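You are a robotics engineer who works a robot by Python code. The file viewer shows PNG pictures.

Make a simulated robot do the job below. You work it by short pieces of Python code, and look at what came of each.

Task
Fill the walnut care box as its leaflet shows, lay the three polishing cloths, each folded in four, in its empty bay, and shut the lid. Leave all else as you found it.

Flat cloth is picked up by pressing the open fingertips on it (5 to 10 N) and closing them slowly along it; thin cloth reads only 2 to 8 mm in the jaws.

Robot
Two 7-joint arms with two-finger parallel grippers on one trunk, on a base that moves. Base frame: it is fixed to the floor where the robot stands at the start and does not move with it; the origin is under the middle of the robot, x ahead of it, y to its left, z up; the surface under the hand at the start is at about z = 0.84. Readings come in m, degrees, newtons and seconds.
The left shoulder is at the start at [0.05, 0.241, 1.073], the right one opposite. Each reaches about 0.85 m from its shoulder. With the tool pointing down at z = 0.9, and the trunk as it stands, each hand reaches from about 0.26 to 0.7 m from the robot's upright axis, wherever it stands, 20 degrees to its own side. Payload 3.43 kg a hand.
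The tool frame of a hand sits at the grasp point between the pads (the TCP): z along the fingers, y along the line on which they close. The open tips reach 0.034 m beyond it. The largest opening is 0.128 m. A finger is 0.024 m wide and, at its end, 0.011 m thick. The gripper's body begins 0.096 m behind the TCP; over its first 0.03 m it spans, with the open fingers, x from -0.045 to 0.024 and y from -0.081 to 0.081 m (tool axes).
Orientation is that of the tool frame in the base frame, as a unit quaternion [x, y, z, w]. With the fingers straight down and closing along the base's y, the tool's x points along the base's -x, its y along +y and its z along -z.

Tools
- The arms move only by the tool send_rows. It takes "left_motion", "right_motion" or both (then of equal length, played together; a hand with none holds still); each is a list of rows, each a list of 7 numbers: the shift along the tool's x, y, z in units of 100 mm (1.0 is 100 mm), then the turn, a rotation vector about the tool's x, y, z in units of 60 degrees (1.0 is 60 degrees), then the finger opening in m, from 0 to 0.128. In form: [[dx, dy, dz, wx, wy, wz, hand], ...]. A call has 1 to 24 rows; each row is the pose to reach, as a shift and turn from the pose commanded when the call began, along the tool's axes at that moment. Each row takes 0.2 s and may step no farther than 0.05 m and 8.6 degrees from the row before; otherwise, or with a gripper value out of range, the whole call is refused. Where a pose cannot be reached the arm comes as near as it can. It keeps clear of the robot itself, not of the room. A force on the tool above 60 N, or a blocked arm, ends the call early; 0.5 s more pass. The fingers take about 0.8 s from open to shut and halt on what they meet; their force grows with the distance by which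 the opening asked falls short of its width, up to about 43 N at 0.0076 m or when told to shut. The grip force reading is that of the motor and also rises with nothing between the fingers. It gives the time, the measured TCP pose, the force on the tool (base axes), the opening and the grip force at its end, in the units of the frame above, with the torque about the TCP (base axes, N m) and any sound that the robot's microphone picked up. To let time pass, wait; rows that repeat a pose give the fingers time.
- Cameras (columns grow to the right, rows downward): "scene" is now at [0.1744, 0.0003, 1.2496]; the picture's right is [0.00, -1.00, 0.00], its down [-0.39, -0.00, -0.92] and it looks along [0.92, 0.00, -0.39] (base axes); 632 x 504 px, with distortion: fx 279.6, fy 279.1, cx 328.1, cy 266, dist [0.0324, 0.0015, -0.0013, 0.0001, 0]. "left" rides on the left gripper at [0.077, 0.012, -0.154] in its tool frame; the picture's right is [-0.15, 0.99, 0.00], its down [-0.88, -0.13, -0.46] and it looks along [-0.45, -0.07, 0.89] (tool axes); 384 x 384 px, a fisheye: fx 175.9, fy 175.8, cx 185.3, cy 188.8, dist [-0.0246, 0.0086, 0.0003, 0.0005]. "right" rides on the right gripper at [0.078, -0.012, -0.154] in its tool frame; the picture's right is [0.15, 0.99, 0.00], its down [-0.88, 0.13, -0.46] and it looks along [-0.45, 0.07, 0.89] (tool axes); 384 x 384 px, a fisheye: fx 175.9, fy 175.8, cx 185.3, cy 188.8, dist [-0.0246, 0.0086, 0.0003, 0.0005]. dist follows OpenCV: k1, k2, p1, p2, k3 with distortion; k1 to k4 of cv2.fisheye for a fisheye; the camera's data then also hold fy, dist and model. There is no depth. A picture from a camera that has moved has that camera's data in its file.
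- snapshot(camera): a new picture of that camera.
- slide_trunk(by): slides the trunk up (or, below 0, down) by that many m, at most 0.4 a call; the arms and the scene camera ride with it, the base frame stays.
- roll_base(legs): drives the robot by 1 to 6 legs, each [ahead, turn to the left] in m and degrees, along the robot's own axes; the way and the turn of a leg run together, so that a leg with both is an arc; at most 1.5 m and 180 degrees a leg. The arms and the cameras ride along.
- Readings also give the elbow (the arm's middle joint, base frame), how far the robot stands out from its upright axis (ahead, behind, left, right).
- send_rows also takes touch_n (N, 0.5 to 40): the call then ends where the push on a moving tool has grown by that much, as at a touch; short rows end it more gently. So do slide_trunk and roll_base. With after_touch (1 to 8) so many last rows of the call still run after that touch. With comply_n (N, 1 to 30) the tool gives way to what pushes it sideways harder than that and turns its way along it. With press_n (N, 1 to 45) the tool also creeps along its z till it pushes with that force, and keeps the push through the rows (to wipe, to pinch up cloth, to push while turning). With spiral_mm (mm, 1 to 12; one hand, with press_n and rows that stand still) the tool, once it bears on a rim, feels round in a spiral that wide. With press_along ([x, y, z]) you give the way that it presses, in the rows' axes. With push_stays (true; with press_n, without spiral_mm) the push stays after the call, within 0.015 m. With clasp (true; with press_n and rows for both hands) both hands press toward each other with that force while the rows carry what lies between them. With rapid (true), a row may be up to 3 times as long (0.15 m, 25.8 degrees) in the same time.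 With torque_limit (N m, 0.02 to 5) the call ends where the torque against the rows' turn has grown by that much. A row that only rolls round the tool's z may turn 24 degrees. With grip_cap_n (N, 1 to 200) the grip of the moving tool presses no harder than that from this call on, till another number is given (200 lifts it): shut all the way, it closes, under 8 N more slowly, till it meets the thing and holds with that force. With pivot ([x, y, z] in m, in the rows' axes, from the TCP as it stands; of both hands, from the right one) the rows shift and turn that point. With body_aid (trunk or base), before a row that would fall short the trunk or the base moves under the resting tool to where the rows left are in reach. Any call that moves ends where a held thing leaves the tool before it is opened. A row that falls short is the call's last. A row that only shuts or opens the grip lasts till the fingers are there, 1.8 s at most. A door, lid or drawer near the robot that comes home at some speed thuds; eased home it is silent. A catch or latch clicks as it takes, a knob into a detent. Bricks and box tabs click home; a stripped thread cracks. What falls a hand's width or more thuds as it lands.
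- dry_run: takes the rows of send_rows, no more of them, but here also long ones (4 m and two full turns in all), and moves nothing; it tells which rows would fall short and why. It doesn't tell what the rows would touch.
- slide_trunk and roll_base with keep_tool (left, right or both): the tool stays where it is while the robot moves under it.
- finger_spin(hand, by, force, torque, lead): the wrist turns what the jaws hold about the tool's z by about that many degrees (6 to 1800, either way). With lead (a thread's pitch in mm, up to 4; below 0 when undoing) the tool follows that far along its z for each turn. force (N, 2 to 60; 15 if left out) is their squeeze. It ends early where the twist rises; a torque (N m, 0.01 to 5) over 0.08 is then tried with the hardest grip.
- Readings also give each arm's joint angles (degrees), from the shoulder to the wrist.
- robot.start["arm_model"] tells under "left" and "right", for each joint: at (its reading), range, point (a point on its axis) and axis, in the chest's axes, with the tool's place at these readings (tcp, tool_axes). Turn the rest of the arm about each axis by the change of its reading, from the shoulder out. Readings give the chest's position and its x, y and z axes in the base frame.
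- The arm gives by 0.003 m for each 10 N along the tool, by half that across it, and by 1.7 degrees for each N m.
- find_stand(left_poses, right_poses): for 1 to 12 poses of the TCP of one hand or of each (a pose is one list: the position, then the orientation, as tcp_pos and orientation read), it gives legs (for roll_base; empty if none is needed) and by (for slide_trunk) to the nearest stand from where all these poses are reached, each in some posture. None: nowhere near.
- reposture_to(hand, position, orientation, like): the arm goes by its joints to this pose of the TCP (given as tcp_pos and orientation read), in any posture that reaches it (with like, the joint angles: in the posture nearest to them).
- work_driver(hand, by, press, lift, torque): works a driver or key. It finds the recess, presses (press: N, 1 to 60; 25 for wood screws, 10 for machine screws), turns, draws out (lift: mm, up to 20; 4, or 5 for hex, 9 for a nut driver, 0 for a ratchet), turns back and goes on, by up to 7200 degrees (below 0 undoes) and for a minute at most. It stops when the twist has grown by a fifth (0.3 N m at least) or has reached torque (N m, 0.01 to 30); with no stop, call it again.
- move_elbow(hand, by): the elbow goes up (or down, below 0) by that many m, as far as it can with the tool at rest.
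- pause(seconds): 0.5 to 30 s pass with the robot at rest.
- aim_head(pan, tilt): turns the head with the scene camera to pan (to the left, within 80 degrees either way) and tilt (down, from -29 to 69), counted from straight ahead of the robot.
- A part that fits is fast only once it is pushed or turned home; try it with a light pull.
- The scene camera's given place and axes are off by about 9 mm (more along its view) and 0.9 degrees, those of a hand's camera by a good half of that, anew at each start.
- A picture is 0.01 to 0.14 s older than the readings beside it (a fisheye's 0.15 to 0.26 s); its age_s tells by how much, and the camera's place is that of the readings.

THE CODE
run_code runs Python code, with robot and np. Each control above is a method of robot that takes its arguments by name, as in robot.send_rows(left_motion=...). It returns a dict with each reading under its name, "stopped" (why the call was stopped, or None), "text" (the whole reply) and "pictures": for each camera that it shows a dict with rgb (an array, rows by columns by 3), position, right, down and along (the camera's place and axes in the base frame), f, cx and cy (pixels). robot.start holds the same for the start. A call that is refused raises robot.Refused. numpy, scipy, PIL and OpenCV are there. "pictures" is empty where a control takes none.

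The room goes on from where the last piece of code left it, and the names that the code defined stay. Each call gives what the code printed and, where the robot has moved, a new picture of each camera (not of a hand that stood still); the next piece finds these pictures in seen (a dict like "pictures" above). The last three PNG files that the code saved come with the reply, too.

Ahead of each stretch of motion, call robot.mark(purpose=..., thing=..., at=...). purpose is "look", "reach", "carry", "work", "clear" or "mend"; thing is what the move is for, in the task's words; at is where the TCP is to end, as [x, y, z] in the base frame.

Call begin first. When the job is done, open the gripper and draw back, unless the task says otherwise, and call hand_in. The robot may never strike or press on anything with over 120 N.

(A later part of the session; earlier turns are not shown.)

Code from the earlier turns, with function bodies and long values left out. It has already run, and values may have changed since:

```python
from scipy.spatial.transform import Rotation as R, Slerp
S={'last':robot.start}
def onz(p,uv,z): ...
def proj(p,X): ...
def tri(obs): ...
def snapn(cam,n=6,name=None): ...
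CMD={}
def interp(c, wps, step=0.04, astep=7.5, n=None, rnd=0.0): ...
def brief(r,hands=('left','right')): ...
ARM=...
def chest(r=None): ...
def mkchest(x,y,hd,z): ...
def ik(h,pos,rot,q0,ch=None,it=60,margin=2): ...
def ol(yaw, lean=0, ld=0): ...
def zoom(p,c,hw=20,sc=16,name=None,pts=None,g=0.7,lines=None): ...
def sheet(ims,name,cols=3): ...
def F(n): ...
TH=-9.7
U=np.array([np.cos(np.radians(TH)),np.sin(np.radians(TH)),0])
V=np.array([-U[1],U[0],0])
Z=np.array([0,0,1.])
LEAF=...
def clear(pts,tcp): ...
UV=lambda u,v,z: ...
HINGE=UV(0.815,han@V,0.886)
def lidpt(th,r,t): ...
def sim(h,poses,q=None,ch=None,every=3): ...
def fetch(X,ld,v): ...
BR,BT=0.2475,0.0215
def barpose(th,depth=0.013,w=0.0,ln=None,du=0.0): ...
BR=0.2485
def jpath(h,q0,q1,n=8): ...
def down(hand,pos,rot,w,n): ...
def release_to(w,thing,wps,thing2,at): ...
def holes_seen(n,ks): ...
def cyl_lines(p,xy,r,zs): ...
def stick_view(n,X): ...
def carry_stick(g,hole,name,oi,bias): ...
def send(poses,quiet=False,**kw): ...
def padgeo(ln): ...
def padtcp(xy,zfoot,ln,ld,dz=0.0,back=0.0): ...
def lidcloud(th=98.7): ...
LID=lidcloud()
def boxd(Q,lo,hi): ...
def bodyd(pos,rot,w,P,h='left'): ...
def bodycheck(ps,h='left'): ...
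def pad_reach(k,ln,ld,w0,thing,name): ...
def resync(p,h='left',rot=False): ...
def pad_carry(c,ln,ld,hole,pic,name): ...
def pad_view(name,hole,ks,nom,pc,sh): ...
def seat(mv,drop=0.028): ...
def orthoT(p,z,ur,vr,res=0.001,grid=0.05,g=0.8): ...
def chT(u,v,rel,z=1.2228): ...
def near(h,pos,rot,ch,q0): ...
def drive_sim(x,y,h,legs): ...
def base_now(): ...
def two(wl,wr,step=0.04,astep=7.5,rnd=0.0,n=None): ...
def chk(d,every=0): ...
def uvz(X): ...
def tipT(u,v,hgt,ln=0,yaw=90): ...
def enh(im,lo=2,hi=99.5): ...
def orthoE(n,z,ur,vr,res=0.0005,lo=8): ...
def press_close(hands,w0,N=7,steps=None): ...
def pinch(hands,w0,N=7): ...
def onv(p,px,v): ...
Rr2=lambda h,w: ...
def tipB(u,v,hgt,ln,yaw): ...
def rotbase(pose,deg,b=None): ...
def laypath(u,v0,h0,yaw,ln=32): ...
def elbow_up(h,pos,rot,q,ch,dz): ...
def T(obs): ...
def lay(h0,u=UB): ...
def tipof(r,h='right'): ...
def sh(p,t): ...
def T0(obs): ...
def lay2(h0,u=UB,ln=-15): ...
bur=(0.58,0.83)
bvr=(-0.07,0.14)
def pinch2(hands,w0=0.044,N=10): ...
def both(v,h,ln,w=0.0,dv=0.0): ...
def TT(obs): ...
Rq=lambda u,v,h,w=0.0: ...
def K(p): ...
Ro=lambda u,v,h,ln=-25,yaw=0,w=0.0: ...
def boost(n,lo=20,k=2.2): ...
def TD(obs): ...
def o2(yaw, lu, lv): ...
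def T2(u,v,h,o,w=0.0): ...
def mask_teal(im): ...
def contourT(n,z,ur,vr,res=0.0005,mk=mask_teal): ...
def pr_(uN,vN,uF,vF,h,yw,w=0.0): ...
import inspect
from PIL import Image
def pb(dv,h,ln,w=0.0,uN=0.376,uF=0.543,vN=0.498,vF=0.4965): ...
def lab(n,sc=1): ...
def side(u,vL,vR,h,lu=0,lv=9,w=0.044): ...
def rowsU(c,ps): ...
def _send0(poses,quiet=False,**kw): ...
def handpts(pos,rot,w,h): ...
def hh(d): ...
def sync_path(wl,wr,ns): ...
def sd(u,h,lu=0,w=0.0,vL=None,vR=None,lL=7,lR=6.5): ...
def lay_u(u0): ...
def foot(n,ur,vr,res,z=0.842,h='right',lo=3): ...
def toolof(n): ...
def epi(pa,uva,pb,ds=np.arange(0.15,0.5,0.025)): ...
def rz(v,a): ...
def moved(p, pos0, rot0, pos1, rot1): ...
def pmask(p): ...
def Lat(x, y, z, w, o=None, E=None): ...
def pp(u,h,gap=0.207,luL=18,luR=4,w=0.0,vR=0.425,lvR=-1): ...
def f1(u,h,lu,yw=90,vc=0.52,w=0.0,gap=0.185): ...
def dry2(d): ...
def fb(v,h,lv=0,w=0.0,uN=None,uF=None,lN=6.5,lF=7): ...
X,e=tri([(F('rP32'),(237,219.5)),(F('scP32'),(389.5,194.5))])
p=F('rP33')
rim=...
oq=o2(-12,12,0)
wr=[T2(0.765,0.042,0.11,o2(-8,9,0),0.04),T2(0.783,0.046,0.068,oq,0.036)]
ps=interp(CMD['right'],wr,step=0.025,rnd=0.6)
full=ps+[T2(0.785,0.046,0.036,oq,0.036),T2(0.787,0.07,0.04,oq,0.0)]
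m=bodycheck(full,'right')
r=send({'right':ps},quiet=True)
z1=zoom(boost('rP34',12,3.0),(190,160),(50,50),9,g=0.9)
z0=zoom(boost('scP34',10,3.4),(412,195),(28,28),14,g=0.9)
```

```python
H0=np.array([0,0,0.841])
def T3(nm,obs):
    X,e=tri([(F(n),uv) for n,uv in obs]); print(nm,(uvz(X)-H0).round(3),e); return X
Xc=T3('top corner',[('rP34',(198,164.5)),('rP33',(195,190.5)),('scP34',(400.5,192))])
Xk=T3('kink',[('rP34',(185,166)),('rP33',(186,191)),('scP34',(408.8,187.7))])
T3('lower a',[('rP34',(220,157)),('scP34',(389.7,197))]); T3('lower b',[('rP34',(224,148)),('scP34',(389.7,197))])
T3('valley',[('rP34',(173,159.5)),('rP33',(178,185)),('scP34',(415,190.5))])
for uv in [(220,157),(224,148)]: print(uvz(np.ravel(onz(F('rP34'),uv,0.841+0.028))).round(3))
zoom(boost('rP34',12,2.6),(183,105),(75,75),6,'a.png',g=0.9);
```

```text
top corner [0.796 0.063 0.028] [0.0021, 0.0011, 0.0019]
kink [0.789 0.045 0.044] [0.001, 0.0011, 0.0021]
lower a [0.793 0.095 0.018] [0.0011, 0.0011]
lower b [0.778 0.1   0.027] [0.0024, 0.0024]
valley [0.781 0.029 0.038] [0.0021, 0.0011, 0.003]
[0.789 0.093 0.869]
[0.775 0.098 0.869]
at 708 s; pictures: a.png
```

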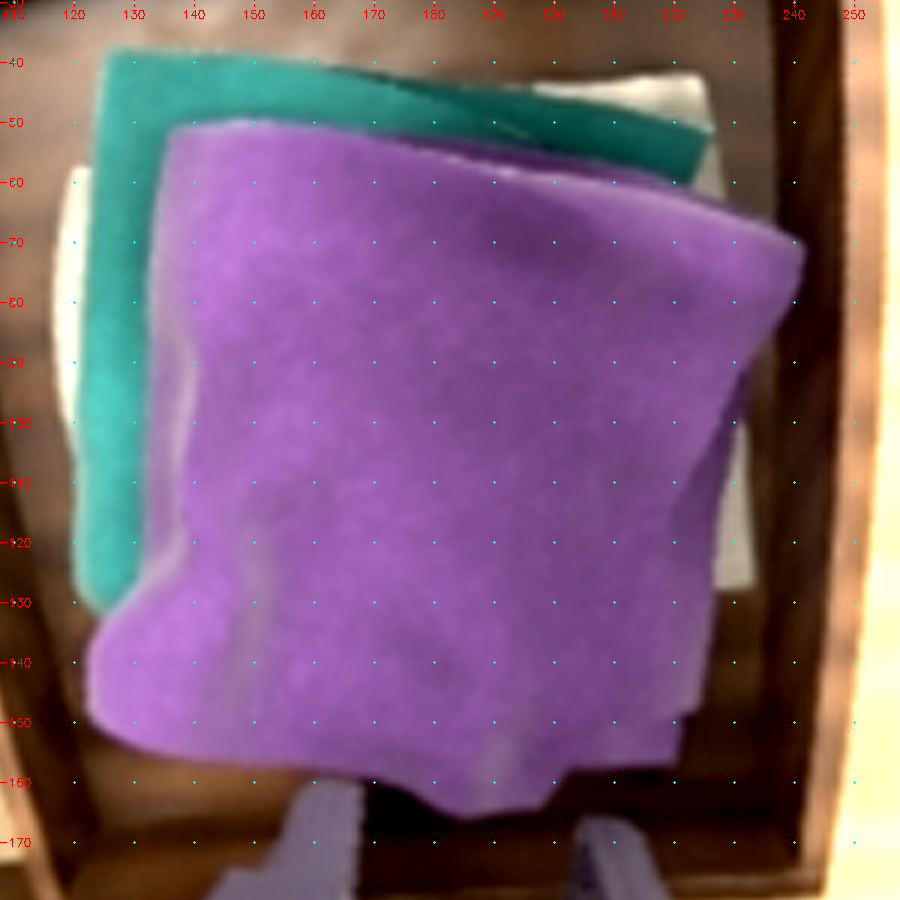

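```python
oq=o2(-6,12,0)
ps=[T2(0.788,0.046,0.05,oq,0.028),T2(0.789,0.046,0.037,oq,0.028),T2(0.789,0.048,0.037,oq,0.014),T2(0.789,0.049,0.037,oq,0.0),T2(0.789,0.049,0.037,oq,0.0)]
assert bodycheck(ps,'right')>0.025
robot.mark(purpose='mend',thing='purple polishing cloth (take its top corner)',at=[float(x) for x in ps[-1][0]])
r=send({'right':ps},quiet=True); print(r['right_width'],r['right_finger_force'],r['right_ft_force'],r['stopped'])
if r['right_width']>0.001:
    ps=[T2(0.788,0.056,0.043,oq,0.0),T2(0.787,0.065,0.044,oq,0.0),T2(0.786,0.073,0.040,oq,0.0)]
    robot.mark(purpose='mend',thing='purple polishing cloth (draw its top corner even)',at=[float(x) for x in ps[-1][0]])
    r=send({'right':ps},quiet=True); print(r['right_width'],r['right_finger_force'],r['right_ft_force'],r['stopped'])
a=snapn('scene',8,'scP35'); c=snapn('right',12,'rP35')
z1=zoom(boost('rP35',12,3.0),(168,120),(80,80),6,g=0.9); z0=zoom(boost('scP35',10,3.4),(417,203),(33,33),13,g=0.9); sheet([z0,z1],'a.png',2)
```

```text
body: lid 0.039 leaflet 0.134
0.0019 42.8 [-0.7, 0.9, 0.2] None
0.0019 42.6 [-0.6, -0.2, -1.5] None
at 710 s; pictures: scene, right, a.png
```

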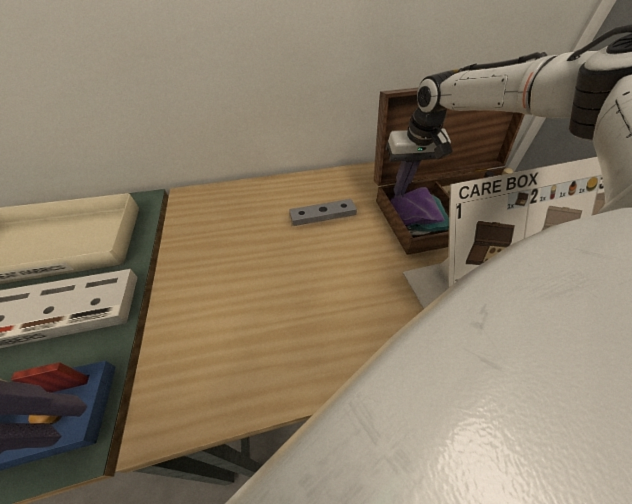

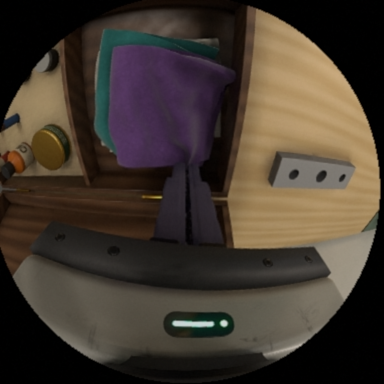

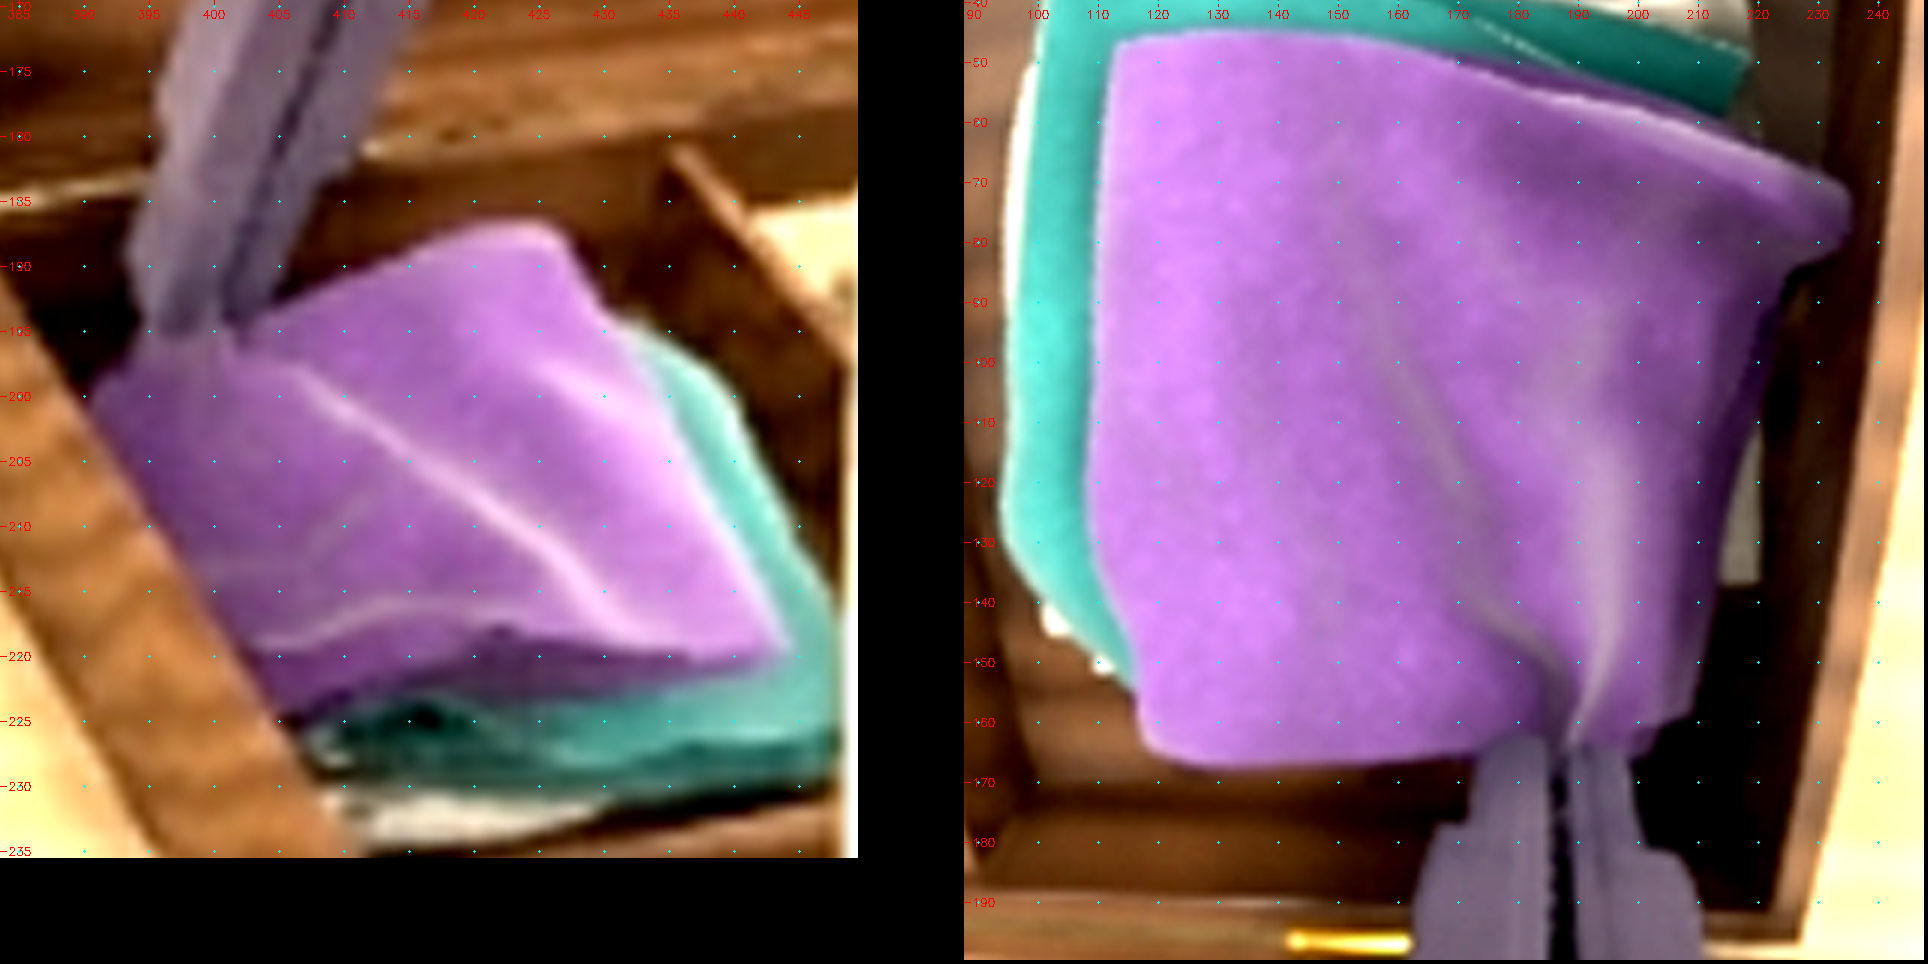

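```python
ps=[T2(0.786,0.075,0.040,oq,0.014),T2(0.786,0.078,0.044,oq,0.026),T2(0.783,0.078,0.06,oq,0.03),T2(0.772,0.072,0.09,oq,0.04),T2(0.755,0.068,0.12,o2(-4,10,0),0.05)]
assert bodycheck(ps,'right')>0.025
robot.mark(purpose='clear',thing='purple polishing cloth (let go)',at=[float(x) for x in ps[-1][0]])
r=send({'right':ps},quiet=True); r=robot.pause(seconds=0.5); S['last']=r; print(r['right_width'],r['stopped'])
a=snapn('scene',12,'scP36'); c=snapn('right',12,'rP36')
z1=zoom(boost('rP36',12,3.0),(172,118),(60,60),8,g=0.9); z0=zoom(boost('scP36',10,3.4),(417,205),(33,33),13,g=0.9); sheet([z0,z1],'a.png',2)
Image.fromarray(orthoT(F('rP36'),0.874,(0.59,0.83),(-0.07,0.14),0.0004,g=0.6)).save('b.png')
```

```text
body: lid 0.023 leaflet 0.110
Traceback (most recent call last):
  File "code267", line 2, in <module>
    assert bodycheck(ps,'right')>0.025
           ^^^^^^^^^^^^^^^^^^^^^^^^^^^
AssertionError
at 710 s; pictures: none, as the robot has not moved
```

```python
ps=[T2(0.786,0.075,0.040,oq,0.014),T2(0.785,0.077,0.044,oq,0.026),T2(0.781,0.076,0.06,oq,0.03),T2(0.770,0.072,0.09,oq,0.04),T2(0.755,0.068,0.12,o2(-4,10,0),0.05)]
assert bodycheck(ps,'right')>0.02
robot.mark(purpose='clear',thing='purple polishing cloth (let go)',at=[float(x) for x in ps[-1][0]])
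r=send({'right':ps},quiet=True); print(r['right_width'],r['stopped'])
a=snapn('scene',12,'scP36'); c=snapn('right',12,'rP36')
z1=zoom(boost('rP36',12,3.0),(172,118),(60,60),8,g=0.9); z0=zoom(boost('scP36',10,3.4),(417,205),(33,33),13,g=0.9); sheet([z0,z1],'a.png',2)
Image.fromarray(orthoT(F('rP36'),0.874,(0.59,0.83),(-0.07,0.14),0.0004,g=0.6)).save('b.png')
```

```text
body: lid 0.024 leaflet 0.110
0.0505 None
at 712 s; pictures: scene, right, a.png, b.png
```

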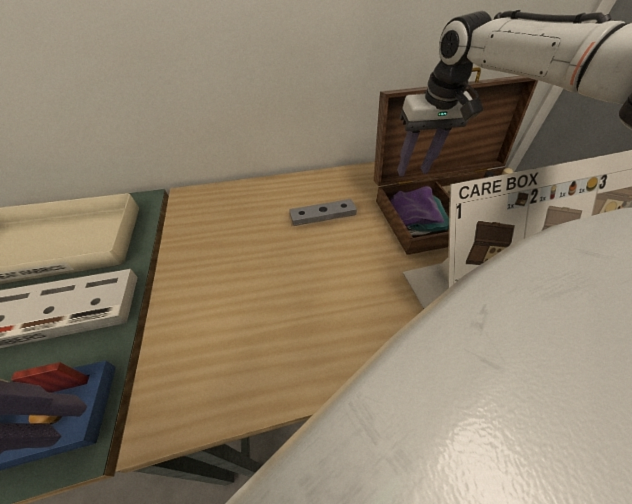

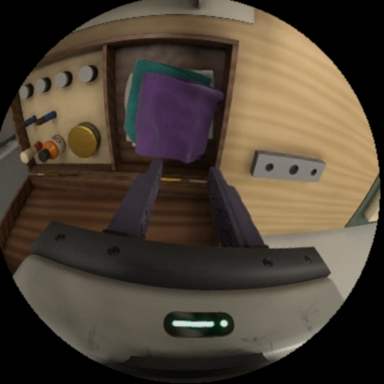

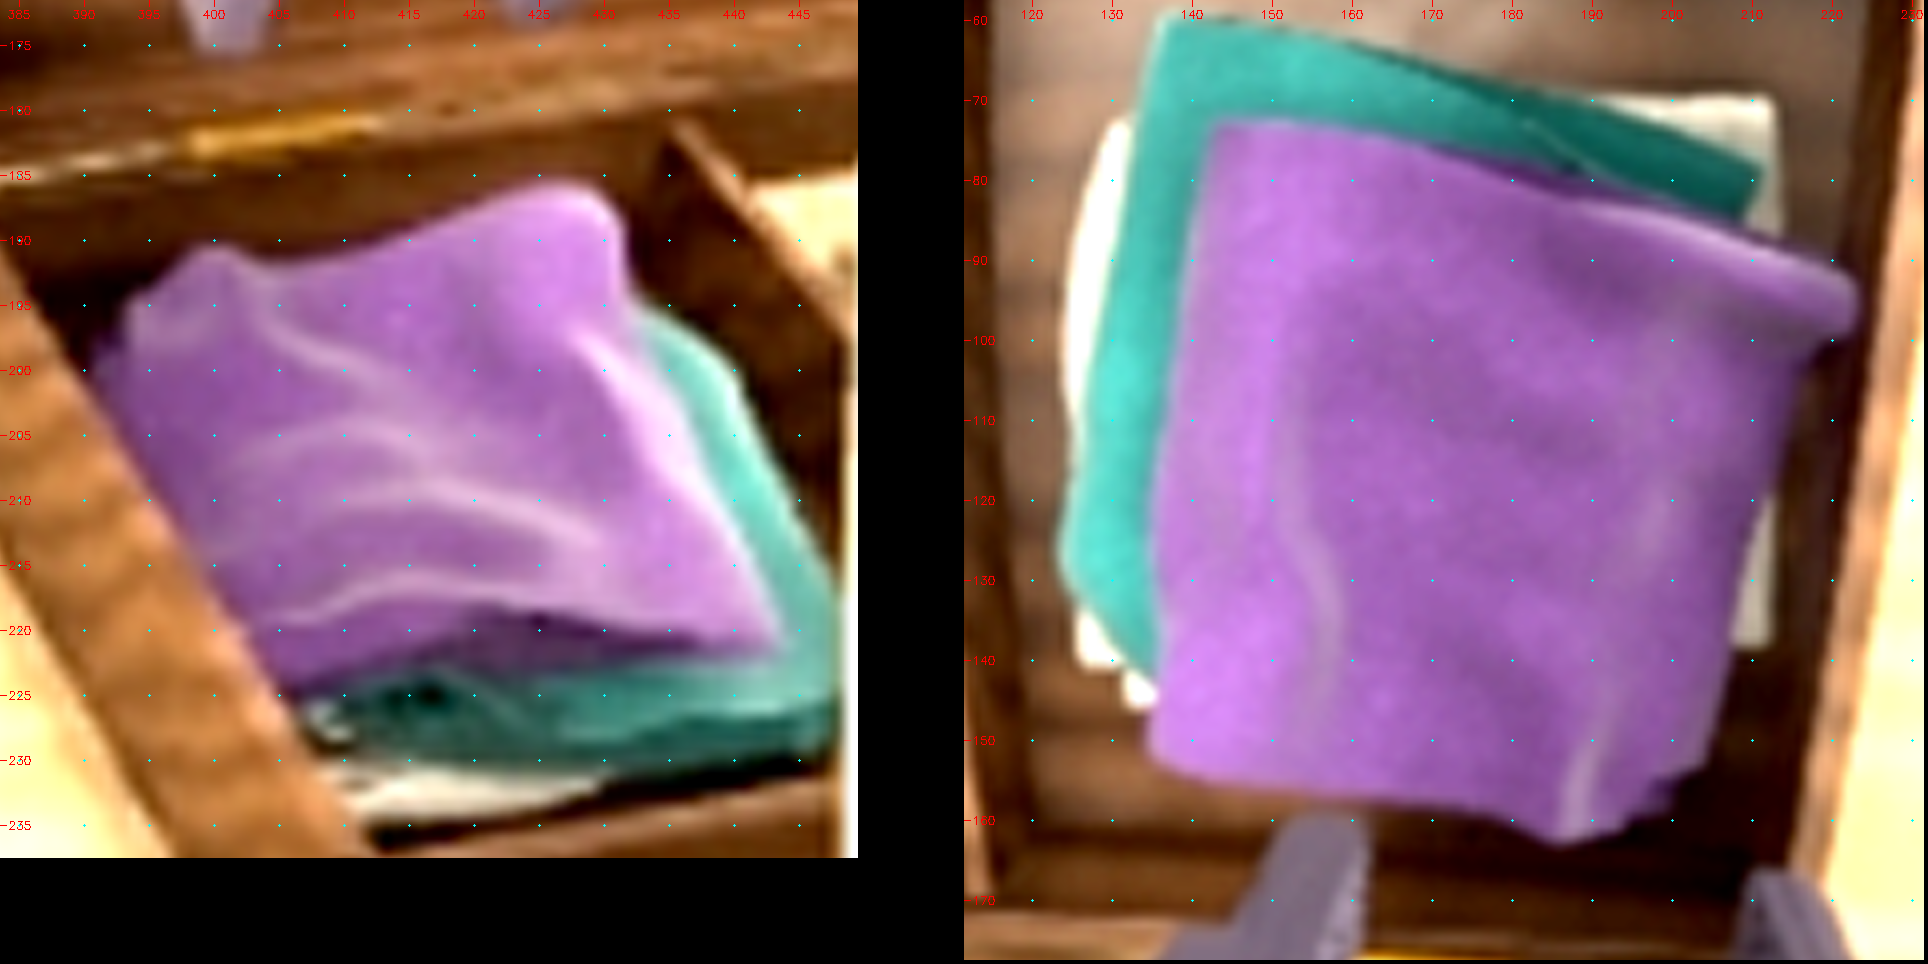

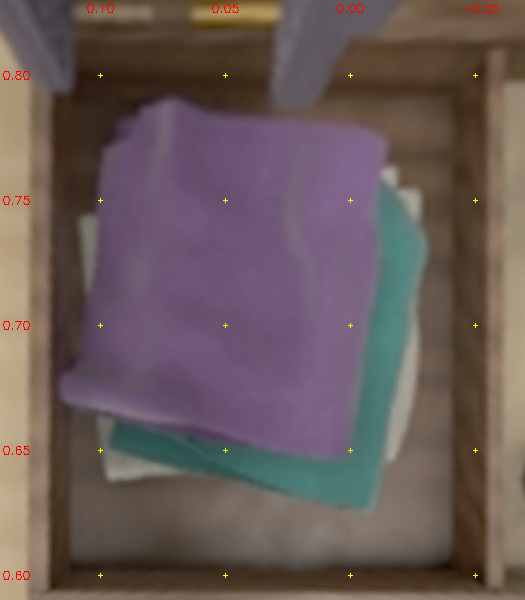

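```python
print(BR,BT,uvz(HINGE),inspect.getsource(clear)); print(LEAF.shape,uvz(LEAF.min(0)),np.array([uvz(x) for x in LEAF]).min(0),np.array([uvz(x) for x in LEAF]).max(0))
ths=[98.6,90,80,70,60,50,40,30,20,10,5,0]
P0=barpose(98.6,depth=-0.035,w=0.02)
app=interp(CMD['right'],[T2(0.74,0.03,0.25,o2(30,14,0),0.03),T2(0.80,-0.05,0.33,o2(75,22,0),0.02),P0],step=0.045,rnd=0.7)
full=app+[barpose(t) for t in ths]
q=sim('right',app,every=3); q=sim('right',[barpose(t) for t in ths],q=q,every=1)
for t in ths: print(t,round(bodyd(*barpose(t,w=0.008),LEAF,'right'),3),end='; ')
dry2({'right':app[1::2]+[barpose(t) for t in ths]})
print(robot.find_stand(right_poses=[[*map(float,barpose(t)[0]),*map(float,barpose(t)[1].as_quat())] for t in (98.6,70,45,20,0)]))
```

```text
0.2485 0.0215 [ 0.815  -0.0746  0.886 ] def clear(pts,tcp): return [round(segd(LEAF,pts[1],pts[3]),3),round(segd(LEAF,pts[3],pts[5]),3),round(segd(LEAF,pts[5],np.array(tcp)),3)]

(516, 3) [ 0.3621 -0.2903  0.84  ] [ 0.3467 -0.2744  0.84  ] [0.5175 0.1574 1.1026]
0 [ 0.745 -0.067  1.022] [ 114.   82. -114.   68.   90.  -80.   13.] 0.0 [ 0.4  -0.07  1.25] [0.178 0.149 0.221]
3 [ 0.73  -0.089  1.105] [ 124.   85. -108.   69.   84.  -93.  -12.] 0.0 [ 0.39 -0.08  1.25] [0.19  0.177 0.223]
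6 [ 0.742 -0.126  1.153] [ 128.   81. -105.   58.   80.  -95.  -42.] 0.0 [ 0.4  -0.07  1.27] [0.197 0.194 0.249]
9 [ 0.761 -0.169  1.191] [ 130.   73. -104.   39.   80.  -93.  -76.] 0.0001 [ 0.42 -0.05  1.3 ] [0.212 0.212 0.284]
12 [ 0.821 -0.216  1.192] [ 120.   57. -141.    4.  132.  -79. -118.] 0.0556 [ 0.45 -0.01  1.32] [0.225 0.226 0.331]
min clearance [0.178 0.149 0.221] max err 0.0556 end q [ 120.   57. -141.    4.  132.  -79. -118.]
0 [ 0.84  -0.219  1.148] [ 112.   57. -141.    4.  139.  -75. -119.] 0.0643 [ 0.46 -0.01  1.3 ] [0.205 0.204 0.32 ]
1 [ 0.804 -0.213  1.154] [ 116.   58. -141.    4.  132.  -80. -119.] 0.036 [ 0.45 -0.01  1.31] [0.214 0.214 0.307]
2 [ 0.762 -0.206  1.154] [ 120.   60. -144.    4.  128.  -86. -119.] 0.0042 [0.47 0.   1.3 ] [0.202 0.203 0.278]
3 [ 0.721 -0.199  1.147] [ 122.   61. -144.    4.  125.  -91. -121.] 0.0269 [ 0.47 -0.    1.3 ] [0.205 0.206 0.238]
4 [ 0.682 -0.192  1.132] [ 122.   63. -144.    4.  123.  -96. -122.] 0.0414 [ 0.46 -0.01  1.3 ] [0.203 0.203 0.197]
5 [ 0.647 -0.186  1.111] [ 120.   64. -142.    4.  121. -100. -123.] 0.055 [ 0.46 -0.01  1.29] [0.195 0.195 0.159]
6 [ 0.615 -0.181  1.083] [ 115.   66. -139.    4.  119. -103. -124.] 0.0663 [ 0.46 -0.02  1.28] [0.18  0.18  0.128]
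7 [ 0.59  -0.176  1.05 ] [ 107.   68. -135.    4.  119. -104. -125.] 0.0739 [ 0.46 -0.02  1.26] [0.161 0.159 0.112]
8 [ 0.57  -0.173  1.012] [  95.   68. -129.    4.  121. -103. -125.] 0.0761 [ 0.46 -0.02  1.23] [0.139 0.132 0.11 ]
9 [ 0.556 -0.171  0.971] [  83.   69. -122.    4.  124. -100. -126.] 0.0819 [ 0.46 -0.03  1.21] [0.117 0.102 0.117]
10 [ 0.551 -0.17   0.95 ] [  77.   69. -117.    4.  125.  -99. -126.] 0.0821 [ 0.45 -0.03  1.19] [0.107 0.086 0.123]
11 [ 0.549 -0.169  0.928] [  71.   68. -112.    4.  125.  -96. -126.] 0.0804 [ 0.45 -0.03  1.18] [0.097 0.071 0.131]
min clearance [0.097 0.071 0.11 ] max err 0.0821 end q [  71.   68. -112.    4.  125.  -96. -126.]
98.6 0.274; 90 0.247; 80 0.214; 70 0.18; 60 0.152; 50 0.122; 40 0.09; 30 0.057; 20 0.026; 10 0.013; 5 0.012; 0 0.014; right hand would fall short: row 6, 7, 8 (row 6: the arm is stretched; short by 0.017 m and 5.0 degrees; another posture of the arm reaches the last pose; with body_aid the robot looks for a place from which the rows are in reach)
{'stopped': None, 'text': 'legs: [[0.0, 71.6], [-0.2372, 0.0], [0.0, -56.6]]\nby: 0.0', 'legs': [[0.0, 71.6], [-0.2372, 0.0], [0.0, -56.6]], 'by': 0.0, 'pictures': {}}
at 712 s; pictures: scene
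```

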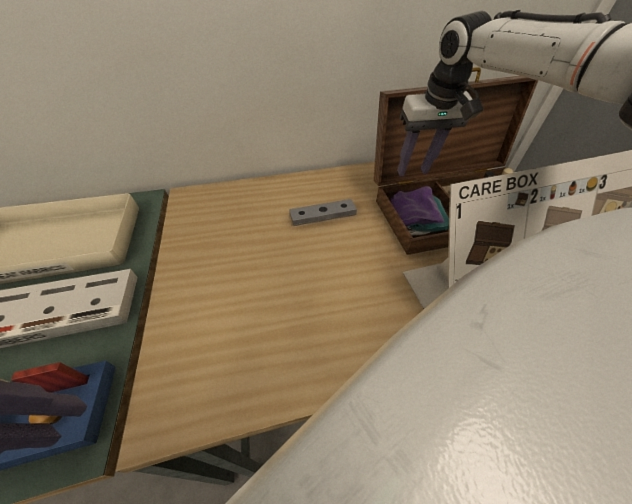

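```python
def barpose2(th,depth=0.013,w=0.0,ln=None,lv=0,dv=0.0,du=0.0):
    ln=np.interp(th,[0,20,45,70,98.7],[-8,-6,6,19,30]) if ln is None else ln
    o=ol(TH+90,ln,TH)*R.from_rotvec([0,np.radians(lv),0])
    return (lidpt(th,BR,BT)+du*U+dv*V-o.apply([0,0,0.034-depth]),o,w)
print(uvz(barpose2(0,lv=15)[1].apply([0,0,1])))
for LV in (12,18):
  for sched in ('const','fade'):
    lvf=(lambda t:LV) if sched=='const' else (lambda t:LV*np.clip((t-20)/60,0,1))
    P0=barpose2(98.6,depth=-0.03,w=0.02,lv=LV)
    app=interp(CMD['right'],[T2(0.745,0.04,0.24,o2(28,16,5),0.03),T2(0.80,-0.03,0.325,o2(72,27,LV),0.02),P0],step=0.045,rnd=0.7)
    arc=[barpose2(t,lv=lvf(t),w=0.008) for t in ths]
    print('LV',LV,sched); q=sim('right',app,every=0); q=sim('right',arc,q=q,every=4)
    print([round(bodyd(*p_,LEAF,'right'),3) for p_ in arc[-5:]]); bodycheck(app,'right'); dry2({'right':app[1::2]+arc})
```

```text
[-0.1344 -0.2588 -0.9565]
LV 12 const
min clearance [0.178 0.149 0.221] max err 0.0001 end q [ 122.   68. -107.   32.   77.  -76.  -95.]
0 [ 0.839 -0.215  1.146] [ 110.   57. -104.    7.   87.  -69. -108.] 0.0005 [0.49 0.02 1.29] [0.188 0.189 0.329]
4 [ 0.683 -0.188  1.132] [ 117.   59. -106.    4.   79.  -94. -117.] 0.065 [0.48 0.01 1.31] [0.205 0.207 0.197]
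8 [ 0.571 -0.169  1.012] [  92.   64.  -94.    4.   80. -101. -120.] 0.0999 [ 0.48 -0.    1.23] [0.136 0.133 0.115]
11 [ 0.549 -0.165  0.928] [  71.   63.  -82.    4.   85.  -94. -119.] 0.1042 [ 0.47 -0.    1.18] [0.089 0.073 0.14 ]
min clearance [0.089 0.073 0.113] max err 0.1061 end q [  71.   63.  -82.    4.   85.  -94. -119.]
[np.float64(0.052), np.float64(0.025), np.float64(0.014), np.float64(0.014), np.float64(0.015)]
body: lid 0.035 leaflet 0.115
every row is in reach
LV 12 fade
min clearance [0.178 0.149 0.221] max err 0.0001 end q [ 122.   68. -107.   32.   77.  -76.  -95.]
0 [ 0.839 -0.215  1.146] [ 110.   57. -104.    7.   87.  -69. -108.] 0.0005 [0.49 0.02 1.29] [0.188 0.189 0.329]
4 [ 0.682 -0.189  1.132] [ 118.   60. -105.    4.   81.  -95. -118.] 0.0581 [0.47 0.   1.31] [0.207 0.208 0.197]
8 [ 0.57  -0.173  1.012] [  92.   69.  -91.    4.   86. -105. -125.] 0.0761 [ 0.46 -0.02  1.24] [0.143 0.136 0.11 ]
11 [ 0.549 -0.169  0.928] [  68.   68.  -79.    4.   94.  -98. -125.] 0.0804 [ 0.45 -0.02  1.19] [0.1   0.074 0.131]
min clearance [0.1   0.074 0.11 ] max err 0.0821 end q [  68.   68.  -79.    4.   94.  -98. -125.]
[np.float64(0.057), np.float64(0.026), np.float64(0.013), np.float64(0.012), np.float64(0.014)]
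body: lid 0.035 leaflet 0.115
every row is in reach
LV 18 const
min clearance [0.178 0.149 0.221] max err 0.0 end q [ 122.   69. -109.   39.   71.  -76.  -87.]
0 [ 0.84  -0.213  1.146] [ 113.   64. -109.   26.   78.  -68.  -93.] 0.0001 [ 0.47 -0.01  1.29] [0.189 0.189 0.33 ]
4 [ 0.683 -0.186  1.131] [ 134.   90. -111.   72.   62. -101.  -83.] 0.0 [ 0.36 -0.09  1.24] [0.192 0.177 0.196]
8 [ 0.571 -0.167  1.011] [ 129.  104. -118.   87.   64. -109.  -81.] 0.0 [ 0.31 -0.1   1.19] [0.205 0.115 0.091]
11 [ 0.55  -0.163  0.927] [ 126.  107. -129.   88.   65.  -98.  -76.] 0.0 [ 0.29 -0.11  1.18] [0.212 0.056 0.085]
min clearance [0.189 0.056 0.083] max err 0.0001 end q [ 126.  107. -129.   88.   65.  -98.  -76.]
[np.float64(0.048), np.float64(0.024), np.float64(0.015), np.float64(0.014), np.float64(0.016)]
body: lid 0.033 leaflet 0.115
every row is in reach
LV 18 fade
min clearance [0.178 0.149 0.221] max err 0.0 end q [ 122.   69. -109.   39.   71.  -76.  -87.]
0 [ 0.84  -0.213  1.146] [ 113.   64. -109.   26.   78.  -68.  -93.] 0.0001 [ 0.47 -0.01  1.29] [0.189 0.189 0.33 ]
4 [ 0.683 -0.188  1.132] [ 135.   90. -109.   68.   66. -101.  -87.] 0.0 [ 0.36 -0.09  1.24] [0.193 0.179 0.196]
8 [ 0.57  -0.173  1.012] [ 133.  104. -115.   73.   75. -109.  -91.] 0.0 [ 0.31 -0.1   1.19] [0.203 0.12  0.09 ]
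11 [ 0.549 -0.169  0.928] [ 131.  109. -126.   75.   77.  -98.  -90.] 0.0 [ 0.29 -0.1   1.17] [0.211 0.062 0.083]
min clearance [0.189 0.062 0.081] max err 0.0001 end q [ 131.  109. -126.   75.   77.  -98.  -90.]
[np.float64(0.057), np.float64(0.026), np.float64(0.013), np.float64(0.012), np.float64(0.014)]
body: lid 0.033 leaflet 0.115
every row is in reach
at 712 s; pictures: scene
```

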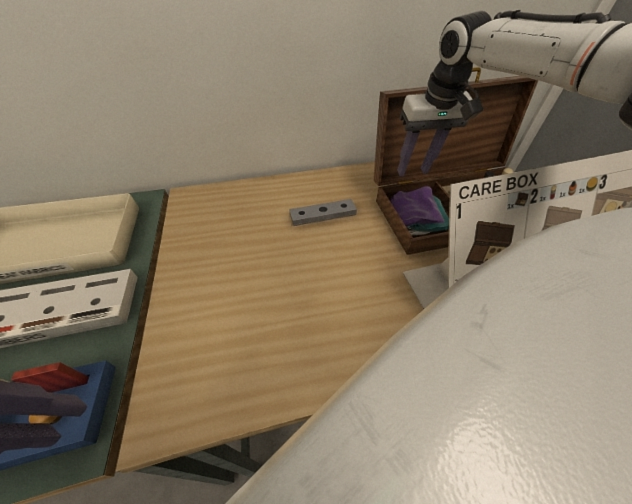

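```python
ch=chest()
for lv in (0,10,18):
    p_=barpose2(0,lv=lv); q0=np.array([126,107,-129,88,65,-98,-76.])
    for dz in (0,0.04,0.08,0.12,0.2):
        q,pts=elbow_up('right',p_[0],p_[1],q0,ch,dz) if dz else (ik('right',p_[0],p_[1],q0,ch)[0],ik('right',p_[0],p_[1],q0,ch)[2])
        print(lv,dz,q.round(0),uvz(pts[3]).round(2),uvz(pts[5]).round(3),clear(pts,p_[0]))
print('left arm')
for (bu,bv) in [(0.05,0.01),(0.045,0.1),(0.04,0.2),(0.04,0.28)]:
  for hd in (-30,-50,-70):
    B=UV(bu,bv,0); c2=mkchest(B[0],B[1],hd+TH,1.2322); out=[]; q=np.array([60,70,-40,60,-100,90,-40.]); mn=np.ones(3); me=0
    for t in (98.6,70,45,20,0):
        p_=barpose2(t,ln=np.interp(t,[0,20,45,70,98.7],[-8,-6,6,18,26]),lv=8); q,e,pts=ik('left',p_[0],p_[1],q,c2,it=150); me=max(me,e); mn=np.minimum(mn,clear(pts,p_[0])); out.append(q.round(0))
    print((bu,bv,hd),round(me,3),mn,out[0],out[-1],uvz(pts[3]).round(2))
```

```text
0 0 [ 131.  109. -126.   75.   77.  -98.  -90.] [ 0.3  -0.05  1.17] [ 0.602 -0.075  1.162] [np.float64(0.211), np.float64(0.062), np.float64(0.083)]
0 0.04 [ 105.  105. -113.   75.   88.  -89.  -89.] [ 0.31 -0.06  1.21] [ 0.602 -0.075  1.162] [np.float64(0.23), np.float64(0.074), np.float64(0.083)]
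0 0.08 [ 72. 103. -91.  75.  99. -81. -90.] [ 0.31 -0.06  1.25] [ 0.602 -0.075  1.162] [np.float64(0.243), np.float64(0.084), np.float64(0.083)]
0 0.12 [ 34. 105. -67.  75. 112. -72. -92.] [ 0.33 -0.04  1.29] [ 0.602 -0.075  1.162] [np.float64(0.258), np.float64(0.094), np.float64(0.083)]
0 0.2 [ -20.  119.  -48.   75.  152.  -54. -110.] [0.39 0.02 1.36] [ 0.602 -0.075  1.162] [np.float64(0.273), np.float64(0.107), np.float64(0.083)]
10 0 [ 128.  108. -127.   83.   70.  -97.  -83.] [ 0.3  -0.05  1.17] [ 0.602 -0.03   1.158] [np.float64(0.214), np.float64(0.061), np.float64(0.084)]
10 0.04 [ 103.  104. -112.   83.   79.  -89.  -80.] [ 0.31 -0.06  1.21] [ 0.602 -0.03   1.158] [np.float64(0.23), np.float64(0.072), np.float64(0.084)]
10 0.08 [ 68. 103. -88.  83.  89. -81. -80.] [ 0.32 -0.06  1.25] [ 0.602 -0.03   1.158] [np.float64(0.244), np.float64(0.083), np.float64(0.084)]
10 0.12 [ 31. 105. -63.  83.  99. -72. -80.] [ 0.33 -0.04  1.29] [ 0.602 -0.03   1.158] [np.float64(0.259), np.float64(0.092), np.float64(0.084)]
10 0.2 [-21. 122. -44.  83. 136. -48. -94.] [0.4  0.03 1.37] [ 0.602 -0.03   1.158] [np.float64(0.279), np.float64(0.107), np.float64(0.084)]
18 0 [ 126.  107. -129.   88.   65.  -98.  -76.] [ 0.31 -0.05  1.18] [0.601 0.005 1.15 ] [np.float64(0.213), np.float64(0.056), np.float64(0.085)]
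18 0.04 [  98.  103. -111.   88.   74.  -90.  -73.] [ 0.31 -0.06  1.22] [0.601 0.005 1.15 ] [np.float64(0.227), np.float64(0.068), np.float64(0.085)]
18 0.08 [ 58. 102. -81.  88.  82. -81. -72.] [ 0.33 -0.05  1.26] [0.601 0.005 1.15 ] [np.float64(0.241), np.float64(0.079), np.float64(0.085)]
18 0.12 [ 22. 105. -55.  88.  91. -72. -71.] [ 0.34 -0.04  1.3 ] [0.601 0.005 1.15 ] [np.float64(0.257), np.float64(0.088), np.float64(0.085)]
18 0.2 [-23. 123. -40.  88. 121. -48. -79.] [0.4  0.04 1.37] [0.601 0.005 1.15 ] [np.float64(0.279), np.float64(0.102), np.float64(0.085)]
left arm
(0.05, 0.01, -30) 0.0 [0.059 0.013 0.084] [  97.   14.  -56.   19. -129.   81.  -61.] [  53.   35.  -48.   90. -111.  101.  -17.] [0.48 0.23 1.08]
(0.05, 0.01, -50) 0.0 [0.102 0.08  0.084] [  81.   57.  -47.   65. -126.   95.  -46.] [ 38.  73. -43. 110. -95.  84.  -8.] [0.54 0.26 1.16]
(0.05, 0.01, -70) 0.0 [0.158 0.11  0.084] [  55.  101.  -40.   80. -101.   84.  -41.] [ 58. 113. -83. 123. -81.  58. -13.] [0.54 0.23 1.29]
(0.045, 0.1, -30) 0.077 [0.111 0.078 0.109] [  99.    3.  -62.    7. -126.   74.  -58.] [  81.   -8.  -60.    4. -110.   93.  -50.] [0.44 0.08 1.19]
(0.045, 0.1, -50) 0.0 [0.086 0.06  0.084] [  88.   42.  -52.   47. -132.   91.  -47.] [  45.   52.  -42.   98. -106.   96.   -6.] [0.54 0.25 1.1 ]
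(0.045, 0.1, -70) 0.0 [0.124 0.11  0.084] [  70.   80.  -40.   71. -121.   95.  -40.] [ 47.  96. -65. 114. -84.  65.  -3.] [0.58 0.25 1.25]
(0.04, 0.2, -30) 0.093 [0.09  0.045 0.084] [  95.    1.  -65.   19. -130.   76.  -46.] [  71.    0.  -57.   41. -116.   92.  -25.] [0.45 0.22 1.14]
(0.04, 0.2, -50) 0.018 [0.083 0.044 0.084] [  96.   22.  -56.   19. -136.   81.  -50.] [  55.   33.  -43.   77. -116.   99.  -10.] [0.52 0.24 1.09]
(0.04, 0.2, -70) 0.0 [0.123 0.105 0.084] [  85.   61.  -48.   52. -133.   94.  -42.] [ 39.  72. -41.  99. -96.  83.   1.] [0.58 0.26 1.16]
(0.04, 0.28, -30) 0.139 [0.16  0.071 0.068] [  93.   -4.  -67.   19. -132.   74.  -40.] [  77.  -14.  -54.   19. -122.   85.  -31.] [0.39 0.22 1.2 ]
(0.04, 0.28, -50) 0.06 [0.113 0.08  0.099] [  95.   17.  -60.   20. -136.   79.  -43.] [  82.   -0.  -51.    4. -118.   87.  -38.] [0.44 0.15 1.2 ]
(0.04, 0.28, -70) 0.0 [0.11  0.077 0.084] [  98.   40.  -54.   19. -140.   84.  -49.] [  46.   53.  -37.   83. -108.   94.   -2.] [0.56 0.25 1.11]
at 712 s; pictures: none, as the robot has not moved
```

```python
import inspect
from PIL import Image
p=snapn('scene',6,'pre_lid_s'); Image.fromarray(p['rgb']).resize((1264,1008),Image.LANCZOS).save('a.png')
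p=snapn('right',6,'pre_lid_r'); Image.fromarray(p['rgb']).resize((900,900),Image.LANCZOS).save('b.png')
brief(S['last'])
print(CMD['right'],CMD['left'])
print(LEAF.min(0),LEAF.max(0))
```

```text
t 711.7 stopped None
left [0.436, 0.6199, 1.0451] [-0.299, 0.949, -0.091, 0.031] F [0.3, 1.8, -0.2] T [-0.27, -0.19, -0.11] w 0.0186 g 0.0 q [81.7, 37.8, -71.8, 120.0, -90.7, 93.6, -84.3] elb [0.25, 0.9, 1.201]
right [0.7486, -0.0596, 0.9953] [0.122, 0.988, -0.003, 0.09] F [-0.8, 1.2, -1.5] T [-0.16, -0.18, -0.16] w 0.0505 g 0.1 q [110.0, 80.7, -115.6, 67.6, 92.3, -76.0, 20.8] elb [0.407, -0.066, 1.247]
  > right joints allow a turn about the tool's z of: [150.0, -190.0]
[array([ 0.7498, -0.0592,  0.9948]), Rotation.from_matrix(array([[-0.9566,  0.2358,  0.1712],
                            [ 0.2343,  0.9717, -0.0293],
                            [-0.1732,  0.0121, -0.9848]])), 0.05] [array([0.436 , 0.6201, 1.0446]), Rotation.from_matrix(array([[-0.8161, -0.5668,  0.1126],
                            [-0.5779,  0.8005, -0.1591],
                            [-0.    , -0.1949, -0.9808]])), 0.02]
[ 0.308  -0.3472  0.84  ] [0.5204 0.095  1.1026]
at 712 s; pictures: a.png, b.png
```

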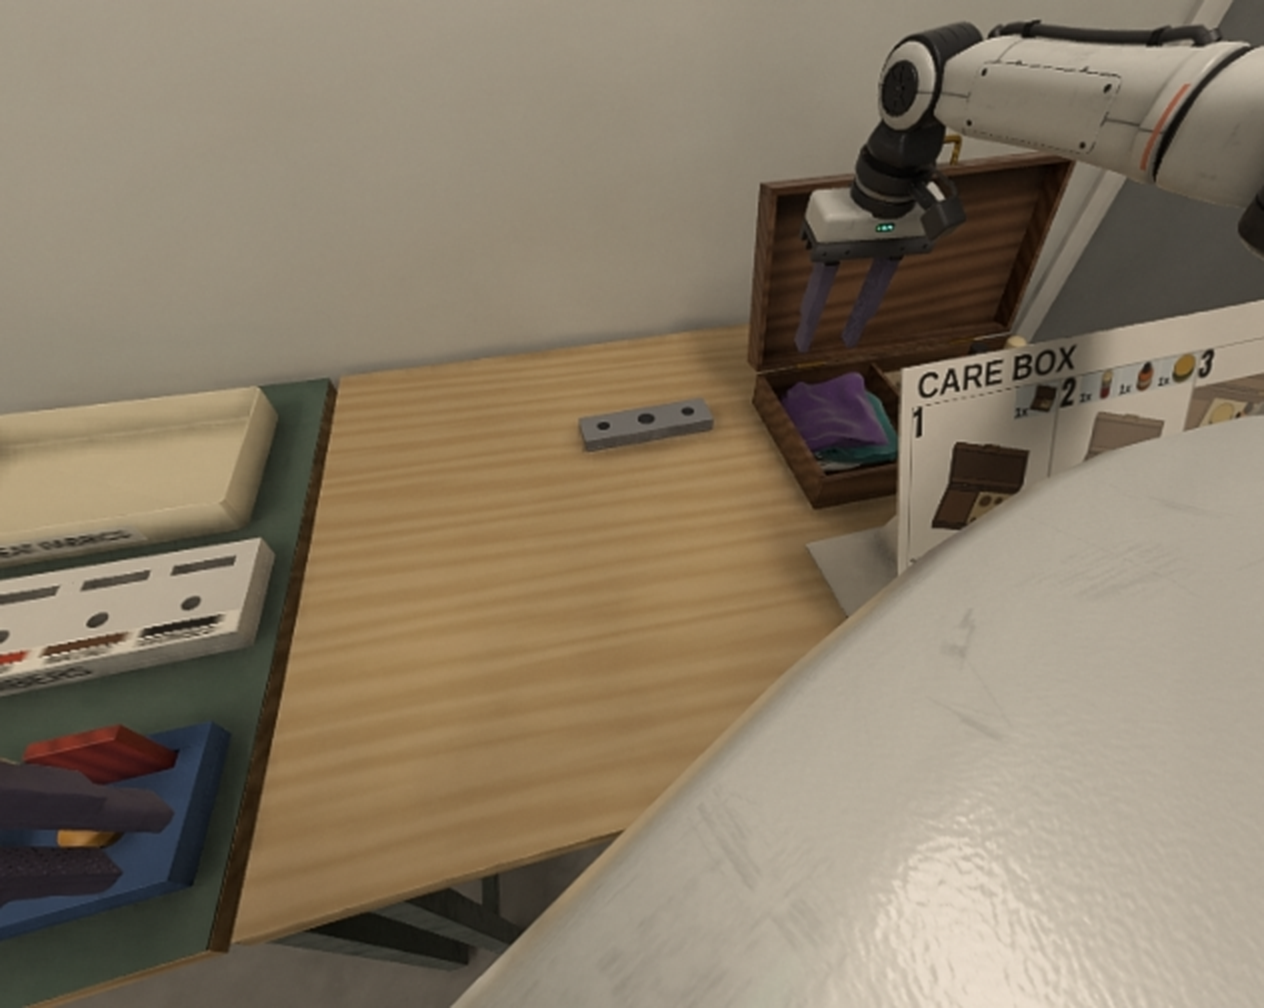

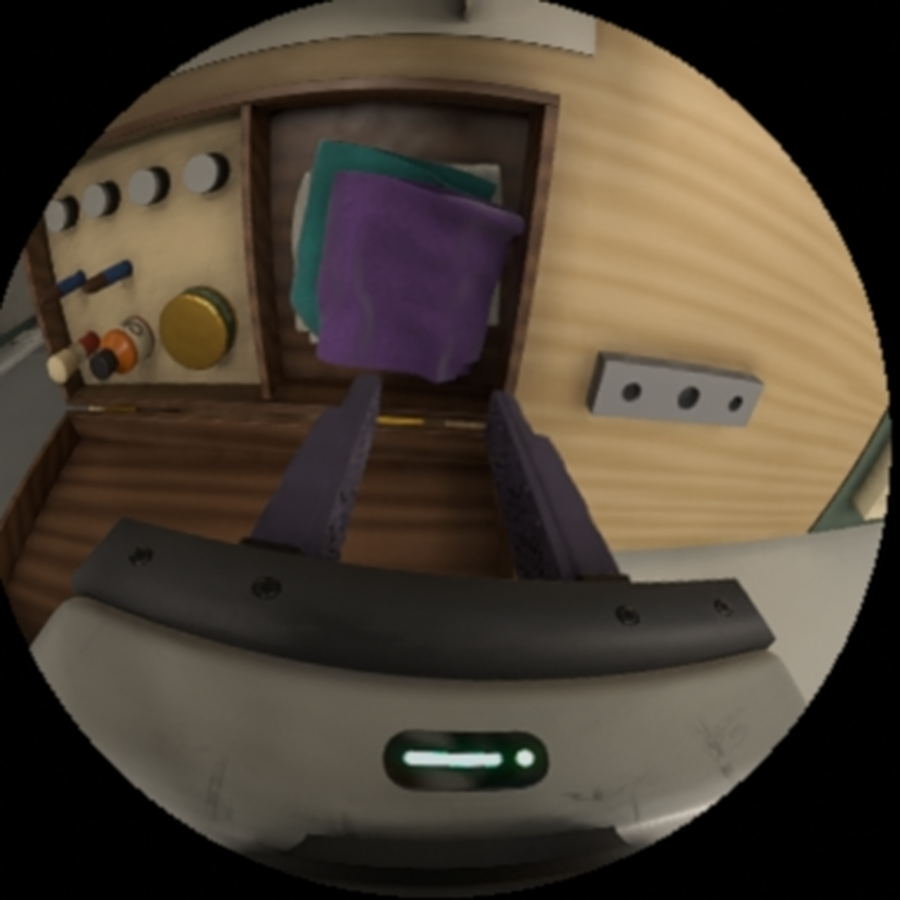

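```python
print(HINGE,BR,BT)
Lr=np.array([[(p_-HINGE)@(-U*np.cos(np.radians(98.7))+Z*np.sin(np.radians(98.7))),(p_-HINGE)@(U*np.sin(np.radians(98.7))+Z*np.cos(np.radians(98.7))),(p_-HINGE)@V] for p_ in LID]); print(Lr.min(0),Lr.max(0))
q0=np.array(S['last']['right_joint angles']); ch=chest()
app=interp(CMD['right'],[T2(0.745,0.04,0.24,o2(28,16,5),0.03),T2(0.80,-0.03,0.325,o2(72,27,18),0.02),barpose2(98.6,depth=-0.03,w=0.02,lv=18)],rnd=1.0)
print(len(app))
ins=[barpose2(98.6,depth=d,w=0.02,lv=18) for d in (-0.015,0,0.013)]
for dz in (0,0.03,0.06,0.1):
    q,pts=elbow_up('right',CMD['right'][0],CMD['right'][1],q0,ch,dz) if dz else (q0,None)
    print('dz',dz,q.round(0),None if pts is None else pts[3].round(3))
    q1=sim('right',app+ins,q,every=0)
    for name,f in (('const',lambda th:18),('fade',lambda th:np.interp(th,[0,20,80,98.6],[0,0,18,18]))):
        ps=[barpose2(th,lv=f(th)) for th in np.linspace(98.6,0,21)]
        print(name,end=' '); q2=sim('right',ps,q1,every=0); print('   elbow',ik('right',ps[-1][0],ps[-1][1],q2)[2][3].round(3))
print(ARM['right']['rg'])
```

```text
[ 0.7908 -0.2108  0.886 ] 0.2485 0.0215
[-0.    -0.    -0.199] [0.222 0.04  0.199]
13
dz 0 [ 110.   81. -116.   68.   92.  -76.   21.] None
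min clearance [0.178 0.149 0.221] max err 0.0001 end q [ 113.   64. -108.   26.   78.  -69.  -93.]
const min clearance [0.189 0.057 0.083] max err 0.0001 end q [ 125.  107. -128.   88.   65.  -97.  -76.]
   elbow [ 0.294 -0.106  1.18 ]
fade min clearance [0.189 0.063 0.081] max err 0.0001 end q [ 130.  109. -125.   75.   78.  -98.  -90.]
   elbow [ 0.289 -0.105  1.169]
dz 0.03 [ 131.   76. -145.   67.  102.  -70.   19.] [ 0.413 -0.059  1.275]
min clearance [0.199 0.165 0.221] max err 0.0001 end q [ 121.   61. -136.   26.   98.  -64.  -93.]
const min clearance [0.174 0.049 0.083] max err 0.0 end q [ 137.  110. -135.   88.   59. -102.  -79.]
   elbow [ 0.292 -0.1    1.153]
fade min clearance [0.173 0.054 0.081] max err 0.0 end q [ 143.  112. -130.   75.   70. -103.  -92.]
   elbow [ 0.292 -0.097  1.142]
dz 0.06 [ 131.   76. -145.   67.  102.  -70.   19.] [ 0.413 -0.059  1.275]
min clearance [0.199 0.165 0.221] max err 0.0001 end q [ 121.   61. -136.   26.   98.  -64.  -93.]
const min clearance [0.174 0.049 0.083] max err 0.0 end q [ 137.  110. -135.   88.   59. -102.  -79.]
   elbow [ 0.292 -0.1    1.153]
fade min clearance [0.173 0.054 0.081] max err 0.0 end q [ 143.  112. -130.   75.   70. -103.  -92.]
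   elbow [ 0.292 -0.097  1.142]
dz 0.1 [ 131.   76. -145.   67.  102.  -70.   19.] [ 0.413 -0.059  1.275]
min clearance [0.199 0.165 0.221] max err 0.0001 end q [ 121.   61. -136.   26.   98.  -64.  -93.]
const min clearance [0.174 0.049 0.083] max err 0.0 end q [ 137.  110. -135.   88.   59. -102.  -79.]
   elbow [ 0.292 -0.1    1.153]
fade min clearance [0.173 0.054 0.081] max err 0.0 end q [ 143.  112. -130.   75.   70. -103.  -92.]
   elbow [ 0.292 -0.097  1.142]
[[ -66.  170.]
 [ -23.  147.]
 [-147.  147.]
 [   2.  144.]
 [-164.  164.]
 [-115.  115.]
 [-172.  172.]]
at 712 s; pictures: none, as the robot has not moved
```

```python
app=interp(CMD['right'],[T2(0.745,0.04,0.24,o2(28,16,5),0.035),T2(0.80,-0.03,0.325,o2(72,27,18),0.026),barpose2(98.6,depth=-0.025,w=0.024,lv=18)],rnd=1.0)
print([round(bodyd(np.array(p_[0]),p_[1],p_[2],LID,'right'),3) for p_ in app])
bar=np.array([lidpt(98.7,BR,BT)+s*V for s in np.linspace(-0.05,0.05,21)])
print([round(bodyd(np.array(p_[0]),p_[1],p_[2],bar,'right'),3) for p_ in app])
chk({'right':app})
ok=dry2({'right':app+[barpose2(98.6,depth=0.014,w=0.02,lv=18)]}); print(ok)
```

```text
[np.float64(0.071), np.float64(0.083), np.float64(0.091), np.float64(0.083), np.float64(0.073), np.float64(0.064), np.float64(0.058), np.float64(0.056), np.float64(0.059), np.float64(0.066), np.float64(0.066), np.float64(0.052), np.float64(0.028)]
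[np.float64(0.118), np.float64(0.118), np.float64(0.126), np.float64(0.121), np.float64(0.11), np.float64(0.096), np.float64(0.083), np.float64(0.073), np.float64(0.067), np.float64(0.065), np.float64(0.06), np.float64(0.045), np.float64(0.02)]
right min clearance [0.178 0.149 0.221] max err 0.0 end q [ 121.   68. -110.   38.   72.  -75.  -87.]
body: lid 0.028 leaflet 0.115
every row is in reach
True
at 712 s; pictures: scene
```

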